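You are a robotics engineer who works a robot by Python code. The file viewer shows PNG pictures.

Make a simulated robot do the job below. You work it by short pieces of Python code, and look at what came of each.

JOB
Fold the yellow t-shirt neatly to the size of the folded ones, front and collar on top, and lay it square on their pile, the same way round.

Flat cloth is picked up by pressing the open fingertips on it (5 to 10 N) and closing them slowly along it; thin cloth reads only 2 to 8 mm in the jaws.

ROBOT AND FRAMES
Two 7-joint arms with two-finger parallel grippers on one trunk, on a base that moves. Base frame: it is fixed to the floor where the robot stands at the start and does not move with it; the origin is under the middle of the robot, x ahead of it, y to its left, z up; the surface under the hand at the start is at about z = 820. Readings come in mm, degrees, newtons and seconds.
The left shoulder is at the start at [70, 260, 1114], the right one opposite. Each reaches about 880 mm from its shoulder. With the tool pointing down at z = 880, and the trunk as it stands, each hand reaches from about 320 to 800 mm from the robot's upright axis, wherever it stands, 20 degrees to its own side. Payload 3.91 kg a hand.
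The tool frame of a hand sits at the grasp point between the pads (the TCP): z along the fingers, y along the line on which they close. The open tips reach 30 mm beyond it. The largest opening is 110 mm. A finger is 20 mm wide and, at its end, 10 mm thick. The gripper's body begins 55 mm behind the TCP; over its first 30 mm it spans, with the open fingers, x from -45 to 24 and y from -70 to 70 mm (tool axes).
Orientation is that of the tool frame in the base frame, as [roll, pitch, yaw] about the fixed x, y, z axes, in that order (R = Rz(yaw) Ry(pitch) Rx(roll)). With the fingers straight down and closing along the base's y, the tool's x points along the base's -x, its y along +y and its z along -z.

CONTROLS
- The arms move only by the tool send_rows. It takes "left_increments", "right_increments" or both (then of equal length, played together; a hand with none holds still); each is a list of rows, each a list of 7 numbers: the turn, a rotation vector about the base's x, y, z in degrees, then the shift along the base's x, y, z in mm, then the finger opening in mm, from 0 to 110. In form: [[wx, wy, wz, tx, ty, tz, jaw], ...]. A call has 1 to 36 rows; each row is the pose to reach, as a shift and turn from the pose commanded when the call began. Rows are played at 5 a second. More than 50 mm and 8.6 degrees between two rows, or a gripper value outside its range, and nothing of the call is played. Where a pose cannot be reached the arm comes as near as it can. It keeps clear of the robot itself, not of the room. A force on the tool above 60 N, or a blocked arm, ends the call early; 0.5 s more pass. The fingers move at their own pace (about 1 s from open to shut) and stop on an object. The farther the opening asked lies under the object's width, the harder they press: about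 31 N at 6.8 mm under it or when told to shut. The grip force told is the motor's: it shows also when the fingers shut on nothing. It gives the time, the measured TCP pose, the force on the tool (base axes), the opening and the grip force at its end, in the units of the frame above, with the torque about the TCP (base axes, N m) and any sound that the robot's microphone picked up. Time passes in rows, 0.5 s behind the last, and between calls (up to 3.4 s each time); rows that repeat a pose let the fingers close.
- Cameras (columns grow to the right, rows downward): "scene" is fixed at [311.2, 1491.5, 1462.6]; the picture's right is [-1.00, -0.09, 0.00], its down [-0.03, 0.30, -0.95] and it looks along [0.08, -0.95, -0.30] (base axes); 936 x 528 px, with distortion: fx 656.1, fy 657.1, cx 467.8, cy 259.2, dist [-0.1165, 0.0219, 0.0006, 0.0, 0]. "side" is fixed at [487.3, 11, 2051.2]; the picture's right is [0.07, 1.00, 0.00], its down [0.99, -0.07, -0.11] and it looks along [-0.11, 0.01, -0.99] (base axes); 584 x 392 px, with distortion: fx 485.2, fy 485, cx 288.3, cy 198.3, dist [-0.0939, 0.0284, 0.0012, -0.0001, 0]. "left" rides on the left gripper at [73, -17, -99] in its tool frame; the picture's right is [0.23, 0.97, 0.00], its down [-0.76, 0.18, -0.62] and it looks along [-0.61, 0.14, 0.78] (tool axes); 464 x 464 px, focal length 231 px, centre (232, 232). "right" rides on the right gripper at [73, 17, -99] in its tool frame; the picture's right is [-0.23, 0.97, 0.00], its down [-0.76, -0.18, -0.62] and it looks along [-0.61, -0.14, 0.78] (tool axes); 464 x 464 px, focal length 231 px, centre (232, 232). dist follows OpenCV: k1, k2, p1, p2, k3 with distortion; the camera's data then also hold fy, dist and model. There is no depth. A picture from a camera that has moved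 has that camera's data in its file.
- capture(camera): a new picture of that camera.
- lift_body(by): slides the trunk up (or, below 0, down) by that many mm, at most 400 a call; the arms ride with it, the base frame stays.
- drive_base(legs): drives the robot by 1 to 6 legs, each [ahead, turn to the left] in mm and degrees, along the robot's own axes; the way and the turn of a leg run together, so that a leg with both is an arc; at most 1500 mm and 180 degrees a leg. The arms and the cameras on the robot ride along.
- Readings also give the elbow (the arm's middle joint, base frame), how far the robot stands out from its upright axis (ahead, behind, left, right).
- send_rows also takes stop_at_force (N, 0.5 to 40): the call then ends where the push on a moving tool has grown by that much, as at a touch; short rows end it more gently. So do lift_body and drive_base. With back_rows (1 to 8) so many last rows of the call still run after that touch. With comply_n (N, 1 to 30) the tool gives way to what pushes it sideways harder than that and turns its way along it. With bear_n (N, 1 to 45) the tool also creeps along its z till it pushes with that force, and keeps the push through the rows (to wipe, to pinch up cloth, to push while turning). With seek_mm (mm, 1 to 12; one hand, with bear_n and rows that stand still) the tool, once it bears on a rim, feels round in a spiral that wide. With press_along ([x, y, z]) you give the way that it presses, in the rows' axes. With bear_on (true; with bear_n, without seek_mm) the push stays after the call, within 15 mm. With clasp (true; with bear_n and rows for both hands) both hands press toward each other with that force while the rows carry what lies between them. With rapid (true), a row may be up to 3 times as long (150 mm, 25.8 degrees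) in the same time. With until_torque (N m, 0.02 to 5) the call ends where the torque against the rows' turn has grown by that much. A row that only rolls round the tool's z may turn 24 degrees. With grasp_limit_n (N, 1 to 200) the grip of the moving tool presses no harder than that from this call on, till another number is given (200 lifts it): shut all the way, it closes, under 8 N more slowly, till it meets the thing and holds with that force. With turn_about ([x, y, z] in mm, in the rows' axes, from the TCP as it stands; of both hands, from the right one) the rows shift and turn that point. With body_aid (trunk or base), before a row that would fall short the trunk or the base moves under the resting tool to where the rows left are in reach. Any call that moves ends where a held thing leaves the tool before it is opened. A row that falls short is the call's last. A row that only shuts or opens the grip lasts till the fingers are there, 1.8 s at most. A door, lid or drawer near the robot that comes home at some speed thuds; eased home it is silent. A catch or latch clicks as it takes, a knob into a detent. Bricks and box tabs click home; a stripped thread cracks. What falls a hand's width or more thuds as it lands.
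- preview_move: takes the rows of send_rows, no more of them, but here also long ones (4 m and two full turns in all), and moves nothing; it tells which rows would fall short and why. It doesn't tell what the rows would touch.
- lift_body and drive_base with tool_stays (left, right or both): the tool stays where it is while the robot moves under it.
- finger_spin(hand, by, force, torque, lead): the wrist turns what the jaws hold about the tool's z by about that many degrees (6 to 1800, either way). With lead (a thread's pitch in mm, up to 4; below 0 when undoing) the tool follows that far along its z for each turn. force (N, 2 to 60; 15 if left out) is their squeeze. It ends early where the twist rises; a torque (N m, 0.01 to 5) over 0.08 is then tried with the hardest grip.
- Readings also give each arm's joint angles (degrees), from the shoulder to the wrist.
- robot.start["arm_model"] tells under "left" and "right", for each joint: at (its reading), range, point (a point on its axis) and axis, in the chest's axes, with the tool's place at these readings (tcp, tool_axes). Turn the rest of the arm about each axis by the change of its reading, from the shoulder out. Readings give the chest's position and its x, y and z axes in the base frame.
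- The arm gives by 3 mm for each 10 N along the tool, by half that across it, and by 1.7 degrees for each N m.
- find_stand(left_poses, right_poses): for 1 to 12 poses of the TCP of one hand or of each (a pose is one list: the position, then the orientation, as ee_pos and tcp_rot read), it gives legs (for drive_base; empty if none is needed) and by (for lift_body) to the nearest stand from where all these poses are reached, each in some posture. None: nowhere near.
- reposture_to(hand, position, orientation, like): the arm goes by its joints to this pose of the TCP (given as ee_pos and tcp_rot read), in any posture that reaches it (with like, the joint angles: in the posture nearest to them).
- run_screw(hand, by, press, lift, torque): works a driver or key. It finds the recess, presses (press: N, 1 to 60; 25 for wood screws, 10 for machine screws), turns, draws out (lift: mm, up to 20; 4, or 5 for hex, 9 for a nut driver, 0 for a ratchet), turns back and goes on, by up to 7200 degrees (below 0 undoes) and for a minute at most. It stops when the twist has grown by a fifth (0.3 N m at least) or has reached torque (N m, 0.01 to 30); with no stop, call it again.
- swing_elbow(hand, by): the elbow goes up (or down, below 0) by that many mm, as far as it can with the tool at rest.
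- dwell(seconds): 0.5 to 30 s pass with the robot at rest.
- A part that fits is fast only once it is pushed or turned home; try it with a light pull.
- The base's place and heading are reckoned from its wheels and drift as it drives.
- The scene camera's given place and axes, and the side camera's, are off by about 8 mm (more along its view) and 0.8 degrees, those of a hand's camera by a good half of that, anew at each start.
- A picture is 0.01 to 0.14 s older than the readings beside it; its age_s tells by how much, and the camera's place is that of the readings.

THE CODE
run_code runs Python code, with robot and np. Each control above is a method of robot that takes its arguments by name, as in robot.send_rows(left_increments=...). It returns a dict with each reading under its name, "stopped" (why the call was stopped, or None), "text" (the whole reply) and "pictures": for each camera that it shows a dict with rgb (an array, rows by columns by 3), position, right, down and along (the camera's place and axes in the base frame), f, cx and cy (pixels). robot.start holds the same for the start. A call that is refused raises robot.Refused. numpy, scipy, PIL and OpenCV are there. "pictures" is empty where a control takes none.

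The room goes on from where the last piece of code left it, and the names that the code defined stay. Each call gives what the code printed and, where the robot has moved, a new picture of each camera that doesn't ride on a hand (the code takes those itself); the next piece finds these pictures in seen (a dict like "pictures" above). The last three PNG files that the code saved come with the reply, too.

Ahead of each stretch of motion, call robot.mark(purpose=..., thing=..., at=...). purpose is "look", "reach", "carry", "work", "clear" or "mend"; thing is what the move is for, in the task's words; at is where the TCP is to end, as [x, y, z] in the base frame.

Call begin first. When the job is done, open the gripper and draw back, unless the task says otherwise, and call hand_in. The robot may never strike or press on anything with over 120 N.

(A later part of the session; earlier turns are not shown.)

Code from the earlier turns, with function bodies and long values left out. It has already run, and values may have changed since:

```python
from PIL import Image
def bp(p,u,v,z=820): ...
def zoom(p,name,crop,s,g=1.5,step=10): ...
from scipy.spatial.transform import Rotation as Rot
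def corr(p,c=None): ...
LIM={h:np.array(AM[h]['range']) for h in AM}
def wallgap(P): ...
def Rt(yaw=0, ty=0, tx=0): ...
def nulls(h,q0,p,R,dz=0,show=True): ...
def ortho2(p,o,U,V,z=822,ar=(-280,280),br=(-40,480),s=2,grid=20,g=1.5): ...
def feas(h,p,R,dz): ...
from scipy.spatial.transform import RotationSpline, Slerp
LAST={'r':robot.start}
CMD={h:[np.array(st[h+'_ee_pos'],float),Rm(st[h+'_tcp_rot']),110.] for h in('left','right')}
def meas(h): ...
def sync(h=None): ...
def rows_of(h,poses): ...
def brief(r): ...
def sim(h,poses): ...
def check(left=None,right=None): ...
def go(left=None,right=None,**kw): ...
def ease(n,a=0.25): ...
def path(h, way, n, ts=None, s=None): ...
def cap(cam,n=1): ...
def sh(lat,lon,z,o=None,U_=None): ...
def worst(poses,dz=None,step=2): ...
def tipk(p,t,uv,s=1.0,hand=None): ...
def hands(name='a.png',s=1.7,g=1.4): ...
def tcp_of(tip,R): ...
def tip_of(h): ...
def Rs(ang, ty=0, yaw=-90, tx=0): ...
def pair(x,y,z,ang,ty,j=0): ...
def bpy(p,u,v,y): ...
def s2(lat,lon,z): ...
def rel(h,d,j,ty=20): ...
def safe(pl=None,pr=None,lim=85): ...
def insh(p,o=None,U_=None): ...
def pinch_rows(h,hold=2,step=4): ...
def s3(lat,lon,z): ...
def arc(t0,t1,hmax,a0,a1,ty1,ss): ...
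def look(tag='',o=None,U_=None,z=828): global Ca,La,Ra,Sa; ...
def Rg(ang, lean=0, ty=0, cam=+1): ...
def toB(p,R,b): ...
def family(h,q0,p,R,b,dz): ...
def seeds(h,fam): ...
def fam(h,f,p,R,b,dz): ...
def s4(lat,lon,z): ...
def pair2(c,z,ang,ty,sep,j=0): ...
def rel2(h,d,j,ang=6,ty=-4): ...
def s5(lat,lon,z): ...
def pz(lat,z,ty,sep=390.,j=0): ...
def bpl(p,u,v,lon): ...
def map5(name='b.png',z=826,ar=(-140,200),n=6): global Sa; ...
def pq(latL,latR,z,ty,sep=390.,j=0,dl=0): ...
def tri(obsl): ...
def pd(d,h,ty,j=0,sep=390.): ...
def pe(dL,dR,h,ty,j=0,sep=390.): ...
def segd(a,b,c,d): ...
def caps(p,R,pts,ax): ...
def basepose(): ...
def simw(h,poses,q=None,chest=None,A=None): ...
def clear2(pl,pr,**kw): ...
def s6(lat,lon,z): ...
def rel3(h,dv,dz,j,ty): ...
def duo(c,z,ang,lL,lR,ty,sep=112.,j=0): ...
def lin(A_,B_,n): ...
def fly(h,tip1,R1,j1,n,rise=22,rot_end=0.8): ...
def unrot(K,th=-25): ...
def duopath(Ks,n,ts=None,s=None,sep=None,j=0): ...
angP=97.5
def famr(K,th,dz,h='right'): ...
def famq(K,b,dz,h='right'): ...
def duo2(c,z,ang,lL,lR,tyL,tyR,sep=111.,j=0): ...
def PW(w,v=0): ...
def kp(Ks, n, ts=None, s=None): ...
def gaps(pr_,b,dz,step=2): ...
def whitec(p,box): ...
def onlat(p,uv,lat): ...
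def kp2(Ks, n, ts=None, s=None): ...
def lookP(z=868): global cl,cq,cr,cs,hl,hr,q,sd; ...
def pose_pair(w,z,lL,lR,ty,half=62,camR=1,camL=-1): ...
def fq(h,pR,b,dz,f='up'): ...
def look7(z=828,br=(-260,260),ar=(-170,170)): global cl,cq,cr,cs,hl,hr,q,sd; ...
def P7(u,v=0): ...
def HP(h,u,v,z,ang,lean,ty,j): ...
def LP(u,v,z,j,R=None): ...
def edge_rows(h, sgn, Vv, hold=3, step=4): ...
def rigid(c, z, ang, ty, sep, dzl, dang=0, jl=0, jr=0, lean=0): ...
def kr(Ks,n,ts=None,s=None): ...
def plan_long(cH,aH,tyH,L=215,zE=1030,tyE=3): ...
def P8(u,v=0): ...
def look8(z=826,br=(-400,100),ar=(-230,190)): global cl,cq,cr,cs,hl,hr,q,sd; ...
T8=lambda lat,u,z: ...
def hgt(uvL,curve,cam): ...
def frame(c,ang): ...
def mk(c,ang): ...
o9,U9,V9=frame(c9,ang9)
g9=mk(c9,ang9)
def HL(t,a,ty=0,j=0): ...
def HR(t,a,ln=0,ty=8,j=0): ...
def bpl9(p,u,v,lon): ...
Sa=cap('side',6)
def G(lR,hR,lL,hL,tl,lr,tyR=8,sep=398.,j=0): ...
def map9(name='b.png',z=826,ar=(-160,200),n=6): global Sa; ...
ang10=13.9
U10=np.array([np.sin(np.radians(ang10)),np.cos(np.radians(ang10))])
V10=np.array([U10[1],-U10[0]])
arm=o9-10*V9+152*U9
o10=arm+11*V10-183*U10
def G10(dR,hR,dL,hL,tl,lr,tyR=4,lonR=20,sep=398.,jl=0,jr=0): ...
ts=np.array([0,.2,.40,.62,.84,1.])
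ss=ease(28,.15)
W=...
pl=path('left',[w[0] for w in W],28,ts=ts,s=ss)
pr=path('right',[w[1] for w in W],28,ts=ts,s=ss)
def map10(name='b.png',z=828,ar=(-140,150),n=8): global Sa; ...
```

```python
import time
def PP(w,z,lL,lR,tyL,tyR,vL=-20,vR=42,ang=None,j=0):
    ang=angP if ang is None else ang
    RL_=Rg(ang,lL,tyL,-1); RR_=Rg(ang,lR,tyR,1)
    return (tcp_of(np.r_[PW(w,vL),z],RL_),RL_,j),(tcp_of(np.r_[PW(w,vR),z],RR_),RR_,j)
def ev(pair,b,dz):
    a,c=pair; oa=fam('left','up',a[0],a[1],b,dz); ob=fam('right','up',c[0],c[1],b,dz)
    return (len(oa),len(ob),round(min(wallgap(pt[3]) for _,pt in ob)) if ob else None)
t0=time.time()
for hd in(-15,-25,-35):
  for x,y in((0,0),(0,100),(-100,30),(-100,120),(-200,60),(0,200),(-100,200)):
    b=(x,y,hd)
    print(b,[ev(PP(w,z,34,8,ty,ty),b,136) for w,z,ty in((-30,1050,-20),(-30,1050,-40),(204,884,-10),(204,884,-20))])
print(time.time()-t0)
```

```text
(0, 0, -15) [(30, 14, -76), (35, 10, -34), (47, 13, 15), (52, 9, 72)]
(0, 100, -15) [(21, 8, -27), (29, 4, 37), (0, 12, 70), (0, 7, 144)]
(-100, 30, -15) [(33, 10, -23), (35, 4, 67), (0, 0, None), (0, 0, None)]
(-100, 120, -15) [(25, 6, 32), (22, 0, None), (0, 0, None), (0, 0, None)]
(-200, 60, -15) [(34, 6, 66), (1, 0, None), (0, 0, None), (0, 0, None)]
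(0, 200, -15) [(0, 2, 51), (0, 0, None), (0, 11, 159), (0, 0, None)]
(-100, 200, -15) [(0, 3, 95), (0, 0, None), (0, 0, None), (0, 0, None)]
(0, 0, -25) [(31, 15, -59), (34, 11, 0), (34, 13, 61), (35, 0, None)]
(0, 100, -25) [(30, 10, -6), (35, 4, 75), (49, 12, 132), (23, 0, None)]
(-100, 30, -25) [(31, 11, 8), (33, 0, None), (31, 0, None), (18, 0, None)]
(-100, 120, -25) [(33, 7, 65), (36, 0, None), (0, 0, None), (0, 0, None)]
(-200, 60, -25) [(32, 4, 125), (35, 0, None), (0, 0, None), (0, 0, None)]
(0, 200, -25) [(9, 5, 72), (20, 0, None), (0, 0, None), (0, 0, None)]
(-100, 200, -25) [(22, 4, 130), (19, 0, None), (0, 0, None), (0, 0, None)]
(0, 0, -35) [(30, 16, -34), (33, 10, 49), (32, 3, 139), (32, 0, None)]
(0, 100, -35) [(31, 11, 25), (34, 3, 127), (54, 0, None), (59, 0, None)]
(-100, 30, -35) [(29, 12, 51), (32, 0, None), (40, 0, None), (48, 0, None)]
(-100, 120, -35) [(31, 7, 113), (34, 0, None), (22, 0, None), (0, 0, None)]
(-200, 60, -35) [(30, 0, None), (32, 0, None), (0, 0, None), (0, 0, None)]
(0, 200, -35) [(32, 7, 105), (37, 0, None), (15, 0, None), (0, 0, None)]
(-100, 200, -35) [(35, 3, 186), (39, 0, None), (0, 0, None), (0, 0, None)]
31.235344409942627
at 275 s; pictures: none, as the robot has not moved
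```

```python
La=cap('left',6); cl=corr(La)
for nm,uv,z in(('near crest',(13,131),826),('near flap corner',(117.5,151.5),823),('far flap edge',(207,184),824),('far crest',(264,192),828)): print(nm,insh(bp(cl,*uv,z),o10,U10))
zoom(La,'a.png',(0,105,290,230),5,1.8)
def S10(lat,lon,z): return np.r_[o10+lat*V10+lon*U10,z]
def PQ(z,lL,lR,vL=-19,vR=46,lon=227,ty=0,j=56,ang=None):
    ang=ang10 if ang is None else ang
    RL_=Rg(ang,lL,ty,-1); RR_=Rg(ang,lR,ty,1)
    return (tcp_of(S10(vL,lon,z),RL_),RL_,j),(tcp_of(S10(vR,lon,z),RR_),RR_,j)
t0=time.time()
for hd in(0,10,20,30,40):
  for f in(0,80):
    b=(f*np.cos(np.radians(hd/2)),f*np.sin(np.radians(hd/2)),hd); out=[]
    for z in(830,1090):
        a,c=PQ(z,46,19); oa=fam('left','up',a[0],a[1],b,136); ob=fam('right','up',c[0],c[1],b,136)
        out.append((len(oa),np.round(oa[len(oa)//2][0]).astype(int).tolist() if oa else None,len(ob),np.round(ob[len(ob)//2][0]).astype(int).tolist() if ob else None))
    print(hd,f,*out,sep='\n    ')
print(LIM['left'].T,time.time()-t0)
```

```text
near crest [-92.7 429.3 826. ]
near flap corner [-11.1 434.6 823. ]
far flap edge [ 55.2 429.9 824. ]
far crest [ 93.4 437.6 828. ]
0
    0
    (5, [85, -3, -141, 124, -79, -73, -139], 10, [79, -20, -106, 63, -77, -22, 8])
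    (0, None, 10, [122, -20, -111, 79, -72, 18, 22])
0
    80
    (30, [47, 31, -98, 134, -43, -95, 129], 3, [83, -22, -112, 82, -79, -20, 30])
    (0, None, 10, [127, -19, -105, 96, -71, 17, 38])
10
    0
    (62, [35, 26, -80, 119, 6, -75, 57], 16, [91, -12, -123, 81, -66, -11, 29])
    (19, [134, -2, -125, 139, -49, -36, -161], 18, [131, -12, -124, 95, -58, 22, 37])
10
    80
    (30, [56, 22, -107, 128, -32, -87, 122], 10, [91, -15, -122, 96, -72, -16, 46])
    (0, None, 17, [136, -13, -118, 110, -56, 20, 52])
20
    0
    (58, [35, 16, -74, 111, -15, -71, 65], 14, [93, -2, -126, 94, -66, -14, 40])
    (2, [149, -20, -142, 130, -11, -32, -172], 16, [131, 0, -125, 106, -61, 18, 44])
20
    80
    (7, [81, -13, -131, 120, -72, -72, -163], 12, [96, -9, -130, 108, -65, -16, 59])
    (9, [145, -18, -121, 143, -43, -38, -150], 19, [140, -5, -125, 121, -51, 18, 61])
30
    0
    (55, [38, 7, -76, 103, -23, -65, 66], 12, [93, 10, -127, 105, -68, -19, 49])
    (9, [108, -4, -93, 120, -69, -32, 169], 14, [133, 11, -126, 117, -64, 15, 51])
30
    80
    (61, [37, 11, -92, 115, 3, -74, 55], 11, [95, 1, -133, 119, -67, -21, 70])
    (15, [132, -15, -107, 135, -54, -34, -163], 17, [140, 5, -126, 132, -56, 15, 68])
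40
    0
    (47, [39, -2, -78, 95, -26, -60, 64], 10, [93, 21, -129, 115, -70, -23, 58])
    (20, [113, -12, -99, 111, -53, -28, 159], 12, [136, 22, -129, 128, -67, 13, 58])
40
    80
    (52, [30, 3, -83, 109, -10, -70, 49], 8, [93, 11, -134, 128, -72, -27, 81])
    (0, None, 14, [141, 16, -127, 143, -60, 13, 77])
[[ -66.  -23. -147.    2.  -84. -115. -172.]
 [ 170.  147.  147.  144.   84.  115.  172.]] 2.763814687728882
at 275 s; pictures: a.png
```

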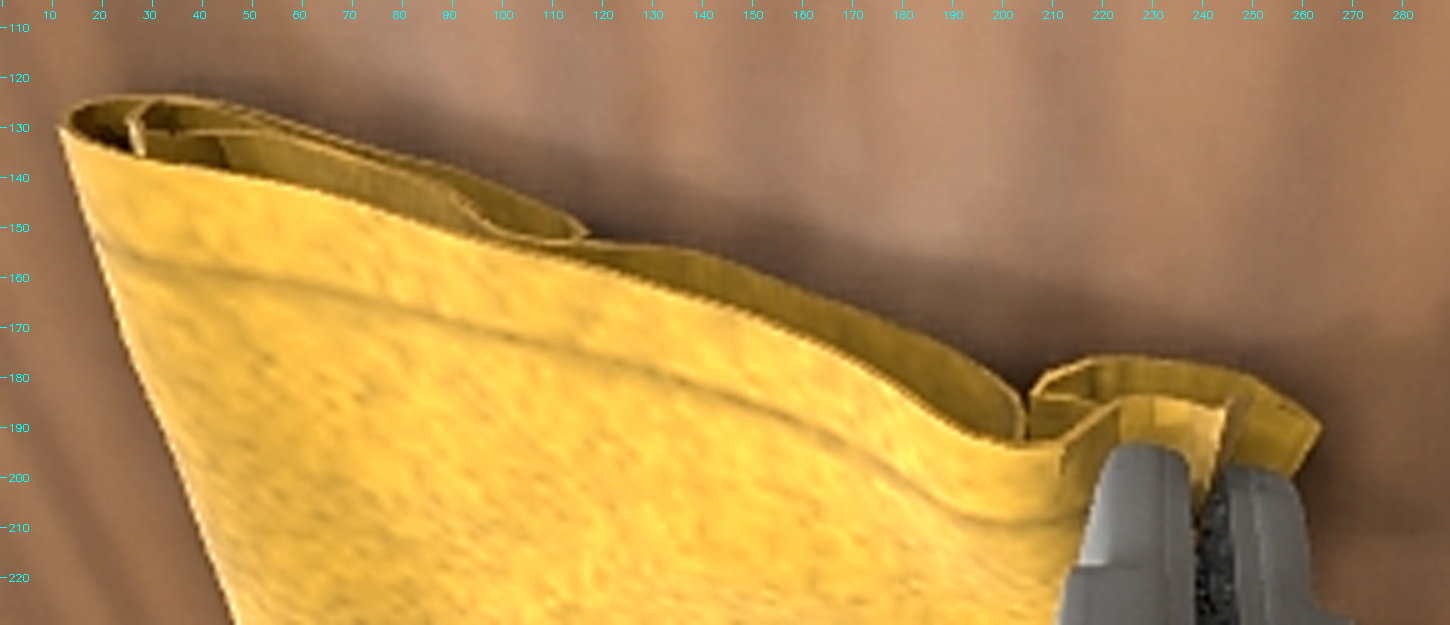

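```python
t0=time.time()
def evR(w,z,lR,ty,b,dz,vR=47):
    _,c=PP(w,z,40,lR,ty,ty,-18,vR); ob=fam('right','up',c[0],c[1],b,dz)
    return (round(min(wallgap(pt[3]) for _,pt in ob)),len(ob)) if ob else None
for b in((0,0,-23),(0,0,-30),(-15,55,-23),(-15,55,-29),(0,100,-25)):
  for dz in(136,):
    print(b,dz)
    for w,z,tys in((-30,1048,(-35,-42,-49,-56)),(92,1002,(-20,-26,-32,-38)),(204,884,(-4,-10,-15,-20))):
      for lR in(10,16,22):
        print('   ',w,lR,[(ty,evR(w,z,lR,ty,b,dz)) for ty in tys])
print(time.time()-t0)
```

```text
(0, 0, -23) 136
    -30 10 [(-35, (-19, 11)), (-42, (6, 9)), (-49, (39, 7)), (-56, (80, 3))]
    -30 16 [(-35, (10, 11)), (-42, (35, 9)), (-49, (67, 6)), (-56, (107, 3))]
    -30 22 [(-35, (41, 10)), (-42, (65, 8)), (-49, (95, 6)), (-56, (133, 2))]
    92 10 [(-20, (7, 11)), (-26, (34, 9)), (-32, (68, 7)), (-38, (110, 2))]
    92 16 [(-20, (36, 10)), (-26, (62, 8)), (-32, (95, 5)), (-38, (134, 1))]
    92 22 [(-20, (67, 9)), (-26, (91, 7)), (-32, (122, 4)), (-38, None)]
    204 10 [(-4, (22, 14)), (-10, (54, 12)), (-15, (91, 10)), (-20, (137, 5))]
    204 16 [(-4, (48, 12)), (-10, (80, 10)), (-15, (115, 8)), (-20, (162, 2))]
    204 22 [(-4, (78, 10)), (-10, (108, 8)), (-15, (142, 6)), (-20, None)]
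(0, 0, -30) 136
    -30 10 [(-35, (7, 12)), (-42, (39, 9)), (-49, (80, 6)), (-56, None)]
    -30 16 [(-35, (36, 11)), (-42, (66, 9)), (-49, (106, 5)), (-56, None)]
    -30 22 [(-35, (66, 10)), (-42, (95, 8)), (-49, (133, 4)), (-56, None)]
    92 10 [(-20, (35, 11)), (-26, (69, 9)), (-32, (111, 5)), (-38, None)]
    92 16 [(-20, (62, 10)), (-26, (95, 7)), (-32, (134, 3)), (-38, None)]
    92 22 [(-20, (91, 9)), (-26, (121, 6)), (-32, (158, 2)), (-38, None)]
    204 10 [(-4, (56, 14)), (-10, (104, 11)), (-15, (155, 3)), (-20, None)]
    204 16 [(-4, (81, 12)), (-10, (128, 9)), (-15, None), (-20, None)]
    204 22 [(-4, (109, 10)), (-10, (155, 7)), (-15, None), (-20, None)]
(-15, 55, -23) 136
    -30 10 [(-35, (25, 8)), (-42, (58, 5)), (-49, (97, 2)), (-56, None)]
    -30 16 [(-35, (50, 7)), (-42, (82, 5)), (-49, (119, 2)), (-56, None)]
    -30 22 [(-35, (77, 7)), (-42, (106, 4)), (-49, (141, 1)), (-56, None)]
    92 10 [(-20, (48, 9)), (-26, (81, 6)), (-32, (121, 2)), (-38, None)]
    92 16 [(-20, (71, 8)), (-26, (103, 5)), (-32, (141, 2)), (-38, None)]
    92 22 [(-20, (97, 7)), (-26, (127, 4)), (-32, (161, 1)), (-38, None)]
    204 10 [(-4, (63, 14)), (-10, (106, 11)), (-15, (153, 7)), (-20, None)]
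    204 16 [(-4, (85, 12)), (-10, (126, 10)), (-15, (173, 5)), (-20, None)]
    204 22 [(-4, (109, 10)), (-10, (149, 8)), (-15, (194, 3)), (-20, None)]
(-15, 55, -29) 136
    -30 10 [(-35, (50, 8)), (-42, (88, 5)), (-49, None), (-56, None)]
    -30 16 [(-35, (74, 7)), (-42, (110, 4)), (-49, None), (-56, None)]
    -30 22 [(-35, (99, 7)), (-42, (133, 4)), (-49, None), (-56, None)]
    92 10 [(-20, (74, 9)), (-26, (114, 5)), (-32, None), (-38, None)]
    92 16 [(-20, (97, 8)), (-26, (134, 4)), (-32, None), (-38, None)]
    92 22 [(-20, (121, 6)), (-26, (155, 3)), (-32, None), (-38, None)]
    204 10 [(-4, (102, 14)), (-10, (157, 13)), (-15, None), (-20, None)]
    204 16 [(-4, (122, 12)), (-10, (178, 7)), (-15, None), (-20, None)]
    204 22 [(-4, (145, 10)), (-10, (204, 4)), (-15, None), (-20, None)]
(0, 100, -25) 136
    -30 10 [(-35, (56, 5)), (-42, (89, 3)), (-49, None), (-56, None)]
    -30 16 [(-35, (76, 5)), (-42, (109, 3)), (-49, None), (-56, None)]
    -30 22 [(-35, (99, 5)), (-42, (130, 3)), (-49, None), (-56, None)]
    92 10 [(-20, (73, 8)), (-26, (107, 5)), (-32, (149, 1)), (-38, None)]
    92 16 [(-20, (93, 7)), (-26, (126, 4)), (-32, (164, 1)), (-38, None)]
    92 22 [(-20, (116, 6)), (-26, (145, 4)), (-32, None), (-38, None)]
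    204 10 [(-4, (88, 13)), (-10, (135, 11)), (-15, (185, 5)), (-20, None)]
    204 16 [(-4, (106, 11)), (-10, (149, 10)), (-15, (198, 5)), (-20, None)]
    204 22 [(-4, (126, 11)), (-10, (167, 8)), (-15, (215, 3)), (-20, None)]
18.25055170059204
at 275 s; pictures: none, as the robot has not moved
```

```python
sync()
RL1=CMD['left'][1]; RR1=CMD['right'][1]; tl=tip_of('left'); tr=tip_of('right'); V3=np.r_[V10,0]; U3=np.r_[U10,0]; Z3=np.array([0,0,1.])
RLp=Rg(58,26,0,-1); RRp=Rg(ang10,15,0,1)
WL=[(tcp_of(tl+12*V3+3*Z3,RL1),RL1,32),(tcp_of(tl+13*V3+40*Z3,RL1),RL1,40),(tcp_of(S10(-58,268,915),RLp),RLp,56)]
WR=[(tcp_of(tr-7*U3+3*Z3,RR1),RR1,24),(tcp_of(tr-6*U3+40*Z3,RR1),RR1,34),(tcp_of(S10(60,195,900),RRp),RRp,56)]
ts=np.array([0,.18,.33,1.]); ss=np.r_[np.arange(1,22)/23.5,.935,.968,.99,1.]
pl=path('left',WL,25,ts=ts,s=ss); pr=path('right',WR,25,ts=ts,s=ss)
ql,qr=clear2(pl,pr); print(safe(pl,pr,100))
# arms while the base turns under the resting tools
for hd in(10,20,30,37):
    A_=Rot.from_euler('z',hd,degrees=True).as_matrix(); print(hd,end=' '); ql,qr=clear2([pl[-1]],[pr[-1]],ql=ql,qr=qr,chest=np.array([0,0,1249.]),A=A_)
a,c=PQ(856,43,19,-23,47)
sl=Slerp([0,1],Rot.from_matrix([RLp,a[1]])); sr=Slerp([0,1],Rot.from_matrix([RRp,c[1]])); tt=np.linspace(0,1,10)
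ql,qr=clear2([(pl[-1][0]+(a[0]-pl[-1][0])*t,sl(t).as_matrix(),56) for t in tt],[(pr[-1][0]+(c[0]-pr[-1][0])*t,sr(t).as_matrix(),56) for t in tt],ql=ql,qr=qr,chest=np.array([0,0,1249.]),A=A_)
P2=[PQ(z,43,19,-23,47,ang=ang10) for z in np.linspace(830,1090,8)]
ql,qr=clear2([x[0] for x in P2],[x[1] for x in P2],ql=ql,qr=qr,chest=np.array([0,0,1249.]),A=A_)
```

```text
arm-arm (42, 24, 'body', 'body') wall (95, 7, 'elbow') ik 0 0 
 qL [ 84.  44. -99. 132. -58. -23. 111.] qR [ 101.  -17. -122.   80.  -63.    2.   22.]
left rows 25 max step 22.6 deg 3.8 ik err 0.1 end q [ 85.  44. -99. 132. -58. -23. 112.] min gap elbow 743
right rows 25 max step 17.8 deg 1.9 ik err 0.1 end q [ 101.  -17. -122.   80.  -63.    2.   22.] min gap elbow 171
every row is in reach
worst gap 148
True
10 arm-arm (42, 0, 'body', 'body') wall (136, 0, 'upper') ik 0 0 
 qL [ 85.  32. -98. 122. -58. -18. 106.] qR [ 102.   -5. -122.   92.  -64.   -3.   31.]
20 arm-arm (42, 0, 'body', 'body') wall (165, 0, 'upper') ik 0 0 
 qL [ 85.  20. -97. 112. -58. -13.  99.] qR [ 102.    7. -123.  104.  -66.   -7.   40.]
30 arm-arm (42, 0, 'body', 'body') wall (200, 0, 'upper') ik 0 0 
 qL [ 85.   8. -97. 101. -57.  -8.  92.] qR [ 104.   18. -126.  115.  -67.  -11.   48.]
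37 arm-arm (42, 0, 'body', 'body') wall (228, 0, 'upper') ik 0 0 
 qL [ 85.  -0. -97.  93. -57.  -4.  86.] qR [ 105.   26. -128.  123.  -68.  -14.   53.]
arm-arm (18, 7, 'body', 'body') wall (228, 9, 'upper') ik 0 0 
 qL [  67.   -4. -100.  100.  -43.  -53.  116.] qR [  98.   17. -129.  115.  -69.  -19.   57.]
arm-arm (19, 0, 'body', 'body') wall (228, 7, 'upper') ik 0 0 
 qL [ 94. -10. -77. 110. -84. -32. 156.] qR [ 128.   23. -117.  124.  -78.   12.   55.]
at 275 s; pictures: scene, side
```

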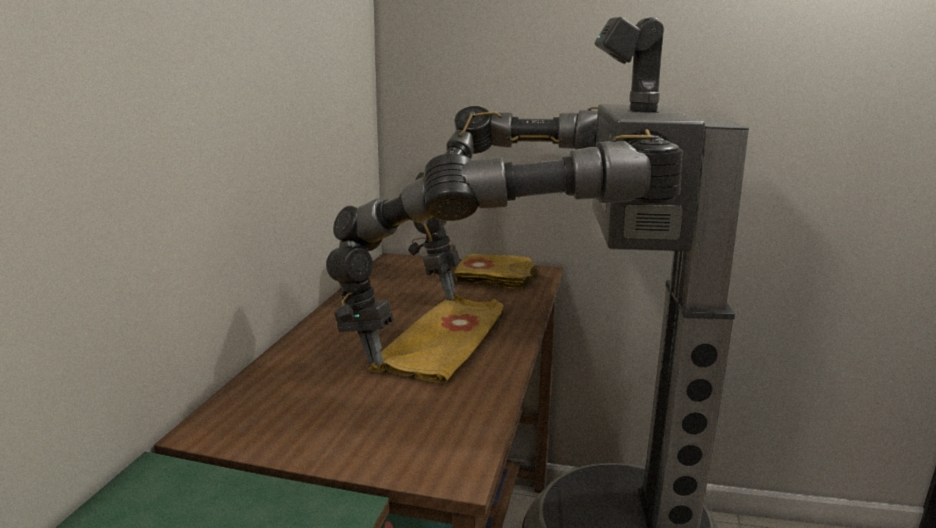

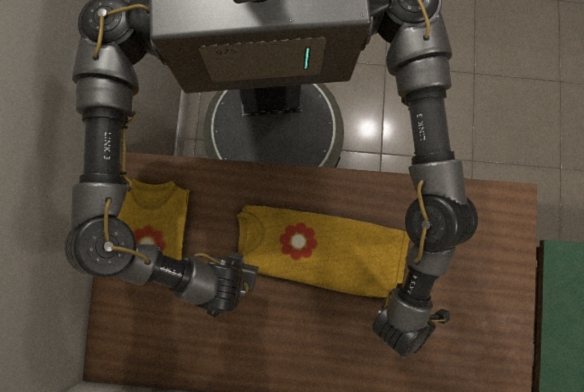

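```python
robot.mark(purpose='clear',thing='yellow t-shirt: let the side fold go and come over the middle of the strip',at=[float(v) for v in pl[-1][0]])
r=go(pl,pr)
La,Ra=hands(); map10(); Ca=cap('scene',6); zoom(Ca,'c.png',(330,220,550,390),5,1.7)
```

```text
t 280.6 stopped: None
  left [428.2, 171.1, 941.3] [-179.7, 26.3, 122.3] F [-0.5, 0.2, -0.5] open 54.1 g 0.0 q [ 84.  44. -99. 132. -58. -23. 111.] elb [358.0, 505.0, 1216.0]
  right [525.2, 62.8, 928.7] [179.9, -15.1, -13.7] F [0.1, 0.1, -0.4] open 54.1 g 0.0 q [  99.  -16. -119.   79.  -66.    0.   20.] elb [424.0, -127.0, 1292.0]
  gap 348 chest [0.3, 0.2, 1249.5] out [590.0, 280.0, 570.0, 330.0]
   left joints allow a turn about the tool's z of : [280.0, -60.0]
   right joints allow a turn about the tool's z of : [160.0, -100.0]
at 281 s; pictures: scene, side, a.png, b.png, c.png
```

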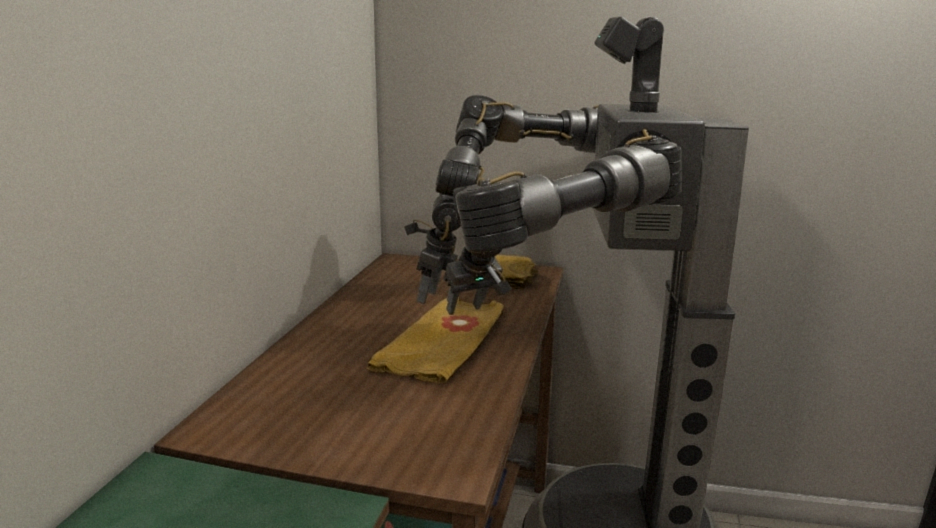

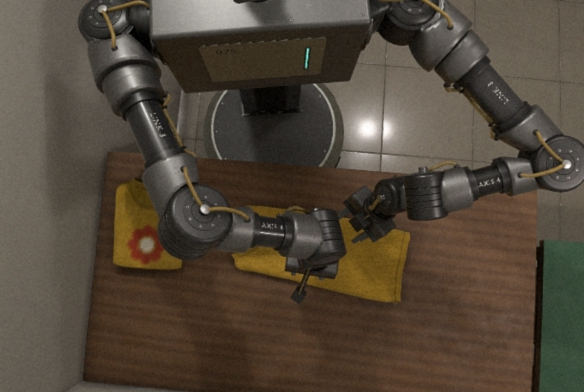

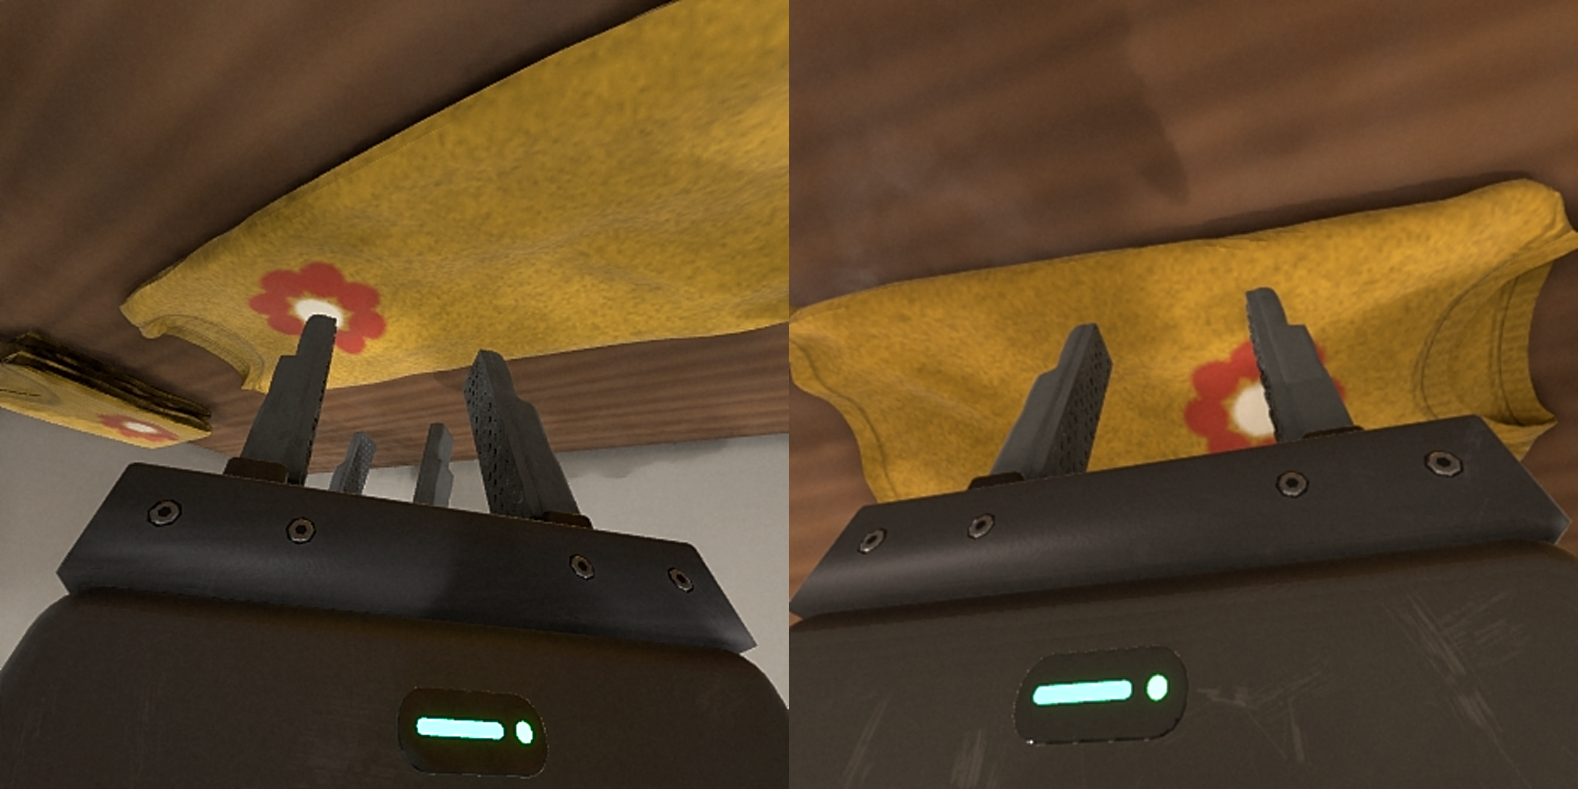

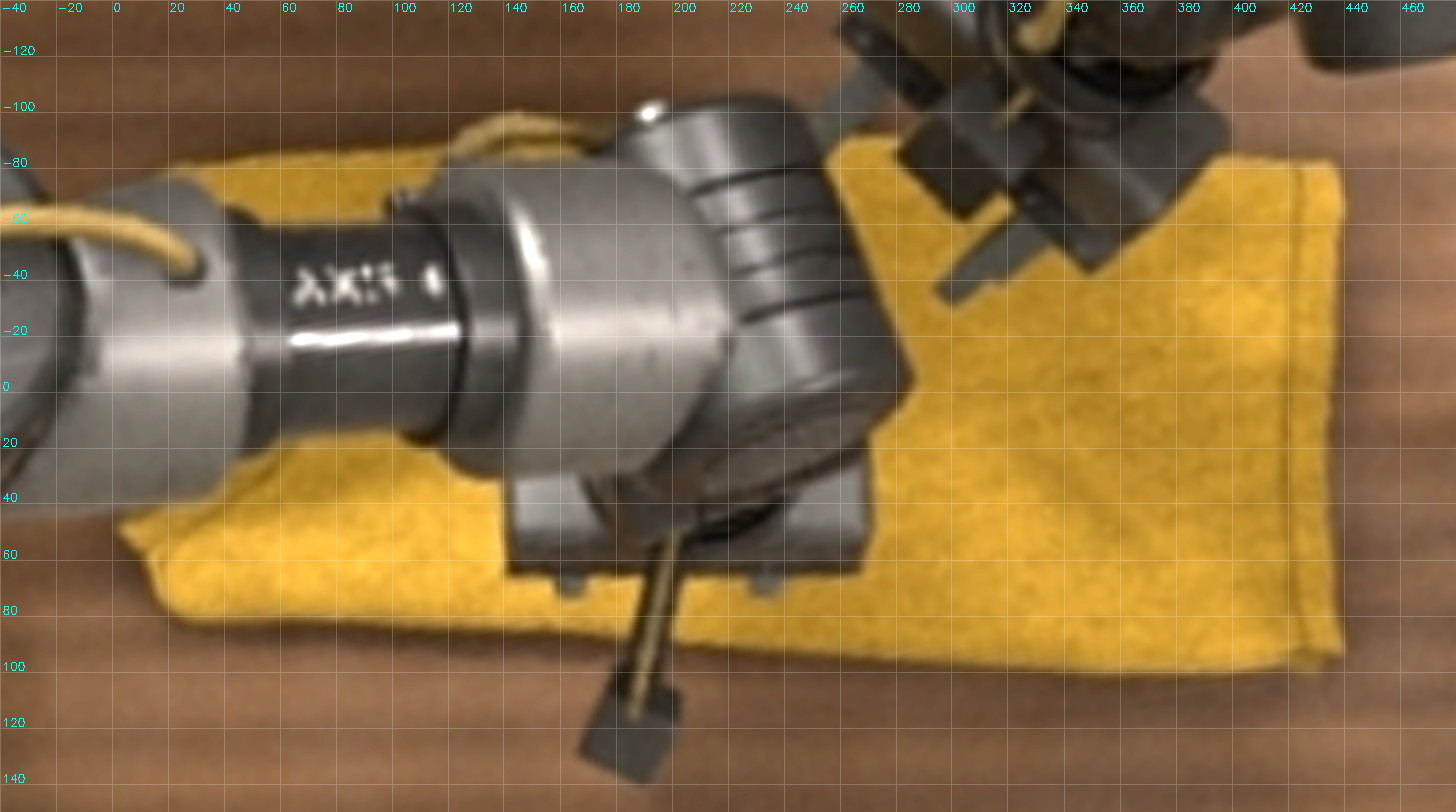

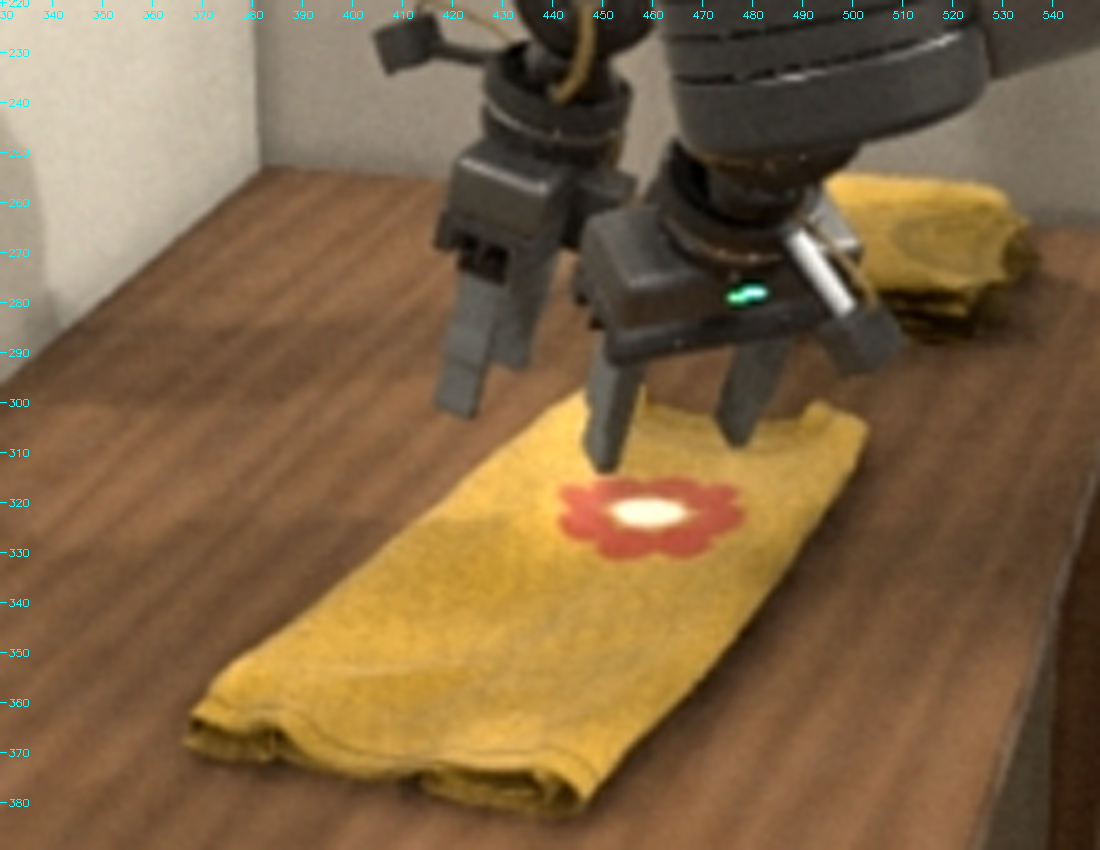

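```python
robot.mark(purpose='reach',thing='yellow t-shirt: turn the base to face the cross-fold line',at=[float(v) for v in meas('left')[0]])
r=robot.drive_base(legs=[[0,32]],tool_stays='both'); LAST['r']=r; sync(); brief(r)
print(r['robot x, y, heading'],r['stopped'])
La=cap('left',6); Ra=cap('right',8); Sa=cap('side',6)
a=ortho2(corr(La),o10,U10,V10,z=828,ar=(-120,120),br=(-20,460),s=2.6,g=1.6); b=ortho2(corr(Ra),o10,U10,V10,z=828,ar=(-120,120),br=(-20,460),s=2.6,g=1.6)
Image.fromarray(np.vstack([a,b])).save('a.png')
```

```text
t 286.0 stopped: None
  left [428.1, 172.3, 941.2] [-179.7, 25.9, 122.3] F [-1.1, -0.3, -0.3] open 54.1 g 0.1 q [ 85.   5. -98.  98. -57.  -6.  90.] elb [237.0, 463.0, 1215.0]
  right [524.5, 63.8, 928.4] [-179.9, -15.2, -13.5] F [-0.3, 0.2, -0.4] open 54.1 g 0.1 q [ 102.   22. -124.  118.  -70.  -13.   50.] elb [561.0, -88.0, 1309.0]
  gap 406 chest [0.4, -0.0, 1249.4] out [520.0, 280.0, 330.0, 450.0]
[3.1, -0.1, 32.3] None
at 286 s; pictures: scene, side, a.png
```

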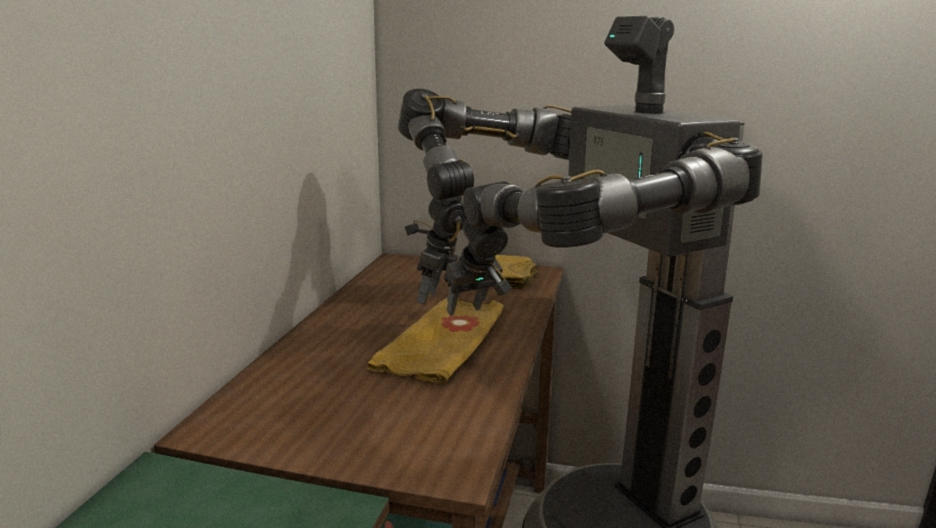

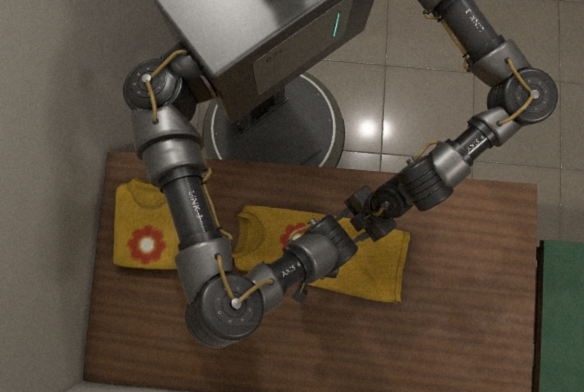

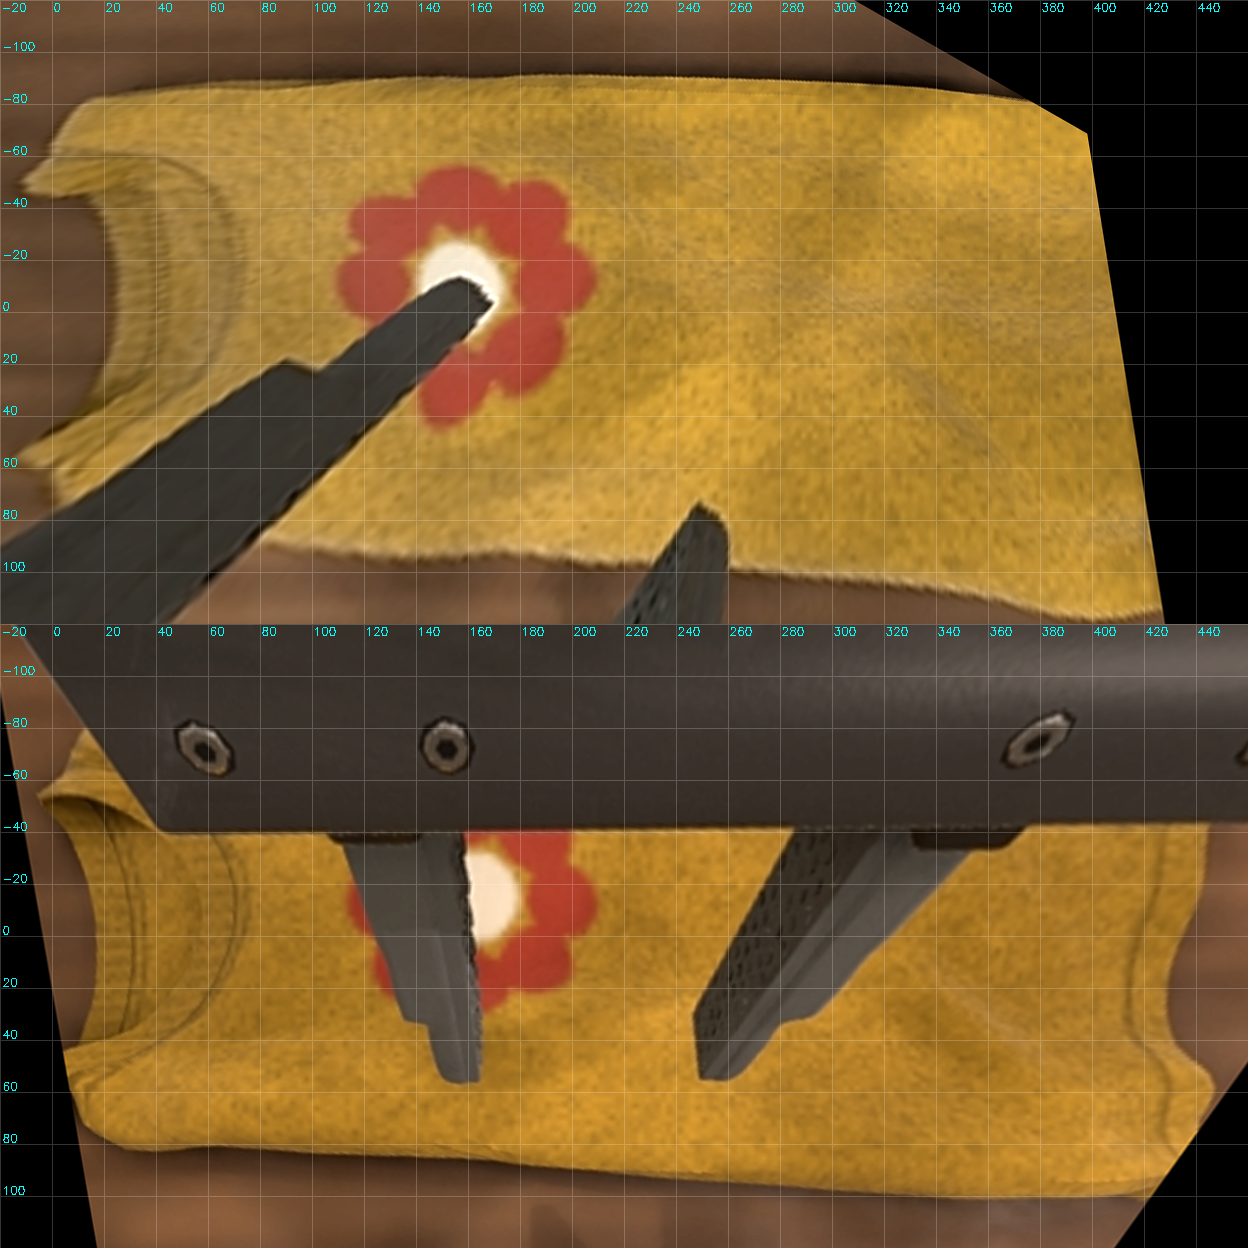

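```python
ang11=14.9; U11=np.array([np.sin(np.radians(ang11)),np.cos(np.radians(ang11))]); V11=np.array([U11[1],-U11[0]]); m11=o10+227*U10+0.5*V10
def PN(zL,zR,lL=44,lR=21,vL=-20.5,vR=55,tyL=0,tyR=0,j=56):
    RL_=Rg(ang11,lL,tyL,-1); RR_=Rg(ang11,lR,tyR,1)
    return (tcp_of(np.r_[m11+vL*V11,zL],RL_),RL_,j),(tcp_of(np.r_[m11+vR*V11,zR],RR_),RR_,j)
def pv(pl,pr):
    t=robot.preview_move(left_increments=rows_of('left',pl),right_increments=rows_of('right',pr))['text']; print(t); return t.startswith('every')
a1,c1=PN(868,864,vL=-30,vR=57); a2,c2=PN(838,834)
ts=np.array([0,.68,1.]); ss=ease(18,.25)
pl=path('left',[a1,a2],18,ts=ts,s=ss); pr=path('right',[c1,c2],18,ts=ts,s=ss)
ql,qr=clear2(pl,pr); pv(pl,pr)
print('left camera height',[round((p+R@np.array([73,-17,-99]))[2]-820) for p,R,_ in pl[-3:]])
# the rest of the way, for reach
L2=[PN(z+4,z) for z in np.linspace(826,1090,8)]
pv(pl+[x[0] for x in L2],pr+[x[1] for x in L2]); clear2([x[0] for x in L2],[x[1] for x in L2],ql=ql,qr=qr)
```

```text
arm-arm (22, 6, 'body', 'body') wall (209, 0, 'upper') ik 0 0 
 qL [  67.    0. -105.  102.  -35.  -55.  114.] qR [  94.   12. -128.  107.  -70.  -20.   53.]
every row is in reach
left camera height [65, 62, 60]
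every row is in reach
arm-arm (22, 0, 'body', 'body') wall (209, 0, 'upper') ik 0 0 
 qL [ 96.  -6. -79. 115. -84. -32. 161.] qR [ 124.   18. -113.  119.  -81.   10.   52.]
at 286 s; pictures: scene, side
```

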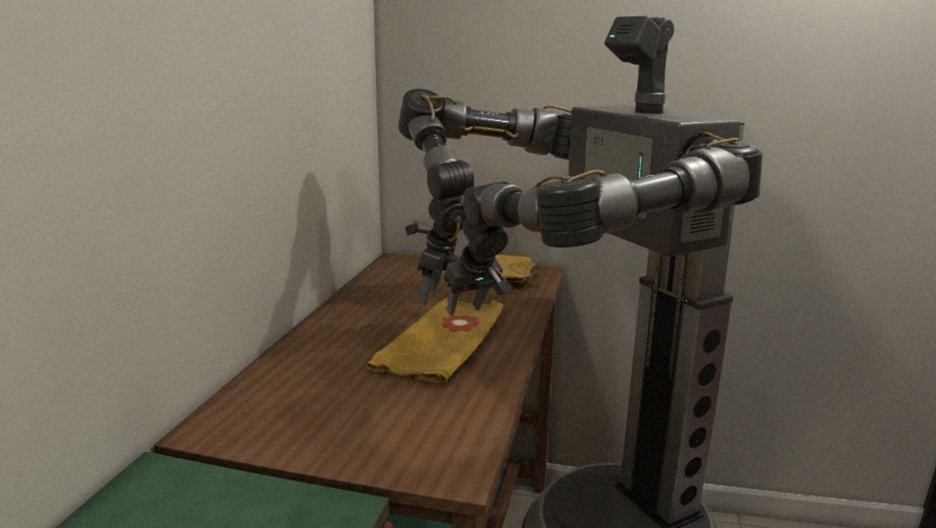

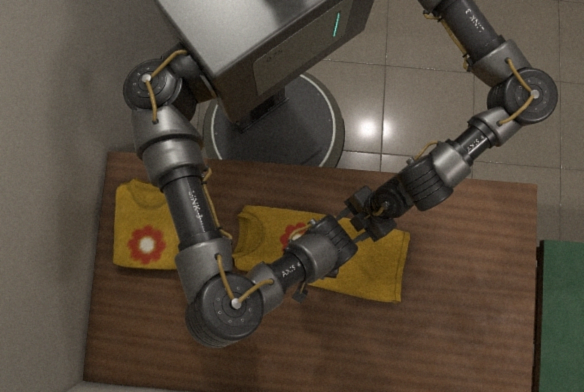

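```python
a2,c2=PN(835,831.5)
pl=path('left',[a1,a2],18,ts=ts,s=ss); pr=path('right',[c1,c2],18,ts=ts,s=ss)
robot.mark(purpose='reach',thing='yellow t-shirt: pinch the cross-fold line',at=[float(v) for v in pl[-1][0]-[0,0,4]])
r=go(pl,pr); B0={h:(np.array(r[h+'_contact_force']),np.array(r[h+'_moment'])) for h in CMD}
r=go([tuple(CMD['left'])]*5,[tuple(CMD['right'])]*5,bear_n=8,press_along=[0,0,-1])
def cop(r):
    for h in CMD:
        F=np.array(r[h+'_contact_force'])-B0[h][0]; M=np.array(r[h+'_moment'])-B0[h][1]; p,R=meas(h); t=p+30*R[:,2]
        Mt=M*1000-np.cross(t-p-[0,0,5],F)
        print(h,'tip',insh(t,m11,U11),'F',np.round(F,1),'M',np.round(M,2),'centre of pressure (lat,long)',np.round([-(Mt[:2]@U11)/F[2],(Mt[:2]@V11)/F[2]],1))
cop(r)
La,Ra=hands(); Ca=cap('scene',6); zoom(Ca,'c.png',(350,250,530,390),6,1.7)
```

```text
t 290.1 stopped: None
  left [441.9, 116.6, 856.2] [179.7, 44.0, 164.9] F [-0.6, -0.1, -0.1] open 54.1 g 0.1 q [  67.    1. -105.  101.  -34.  -55.  113.] elb [225.0, 420.0, 1093.0]
  right [524.4, 94.4, 859.9] [179.8, -21.2, -14.7] F [0.1, 0.2, -0.1] open 54.1 g 0.0 q [  93.   12. -127.  107.  -71.  -20.   52.] elb [545.0, -28.0, 1250.0]
  gap 463 chest [0.2, 0.0, 1249.7] out [540.0, 280.0, 320.0, 380.0]
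   left joints allow a turn about the tool's z of : [170.0, -140.0]
   right joints allow a turn about the tool's z of : [120.0, -230.0]
t 291.3 stopped: None
  left [441.6, 116.3, 851.5] [179.8, 44.5, 165.1] F [-0.4, 1.5, 8.9] open 54.3 g 0.6 q [  66.    1. -106.  101.  -32.  -55.  111.] elb [224.0, 420.0, 1090.0]
  right [524.2, 94.3, 856.1] [179.6, -21.4, -14.6] F [1.4, -0.5, 7.2] open 54.3 g 0.4 q [  92.   12. -127.  106.  -71.  -21.   52.] elb [545.0, -27.0, 1246.0]
  gap 464 chest [-1.1, -0.1, 1249.9] out [540.0, 280.0, 320.0, 380.0]
   left_mean force : [-0.43, 0.92, 4.0]
   right_mean force : [0.66, -0.23, 4.08]
   left joints allow a turn about the tool's z of : [170.0, -140.0]
   right joints allow a turn about the tool's z of : [120.0, -230.0]
left tip [-2.060e+01 -3.000e-01  8.301e+02] F [0.2 1.6 9. ] M [-0.02 -0.16  0.04] centre of pressure (lat,long) [-2.6 -2.4]
right tip [ 5.480e+01 -6.000e-01  8.282e+02] F [ 1.3 -0.7  7.3] M [-0.15  0.01  0.01] centre of pressure (lat,long) [-13.5 -18.5]
at 291 s; pictures: scene, side, a.png, c.png
```

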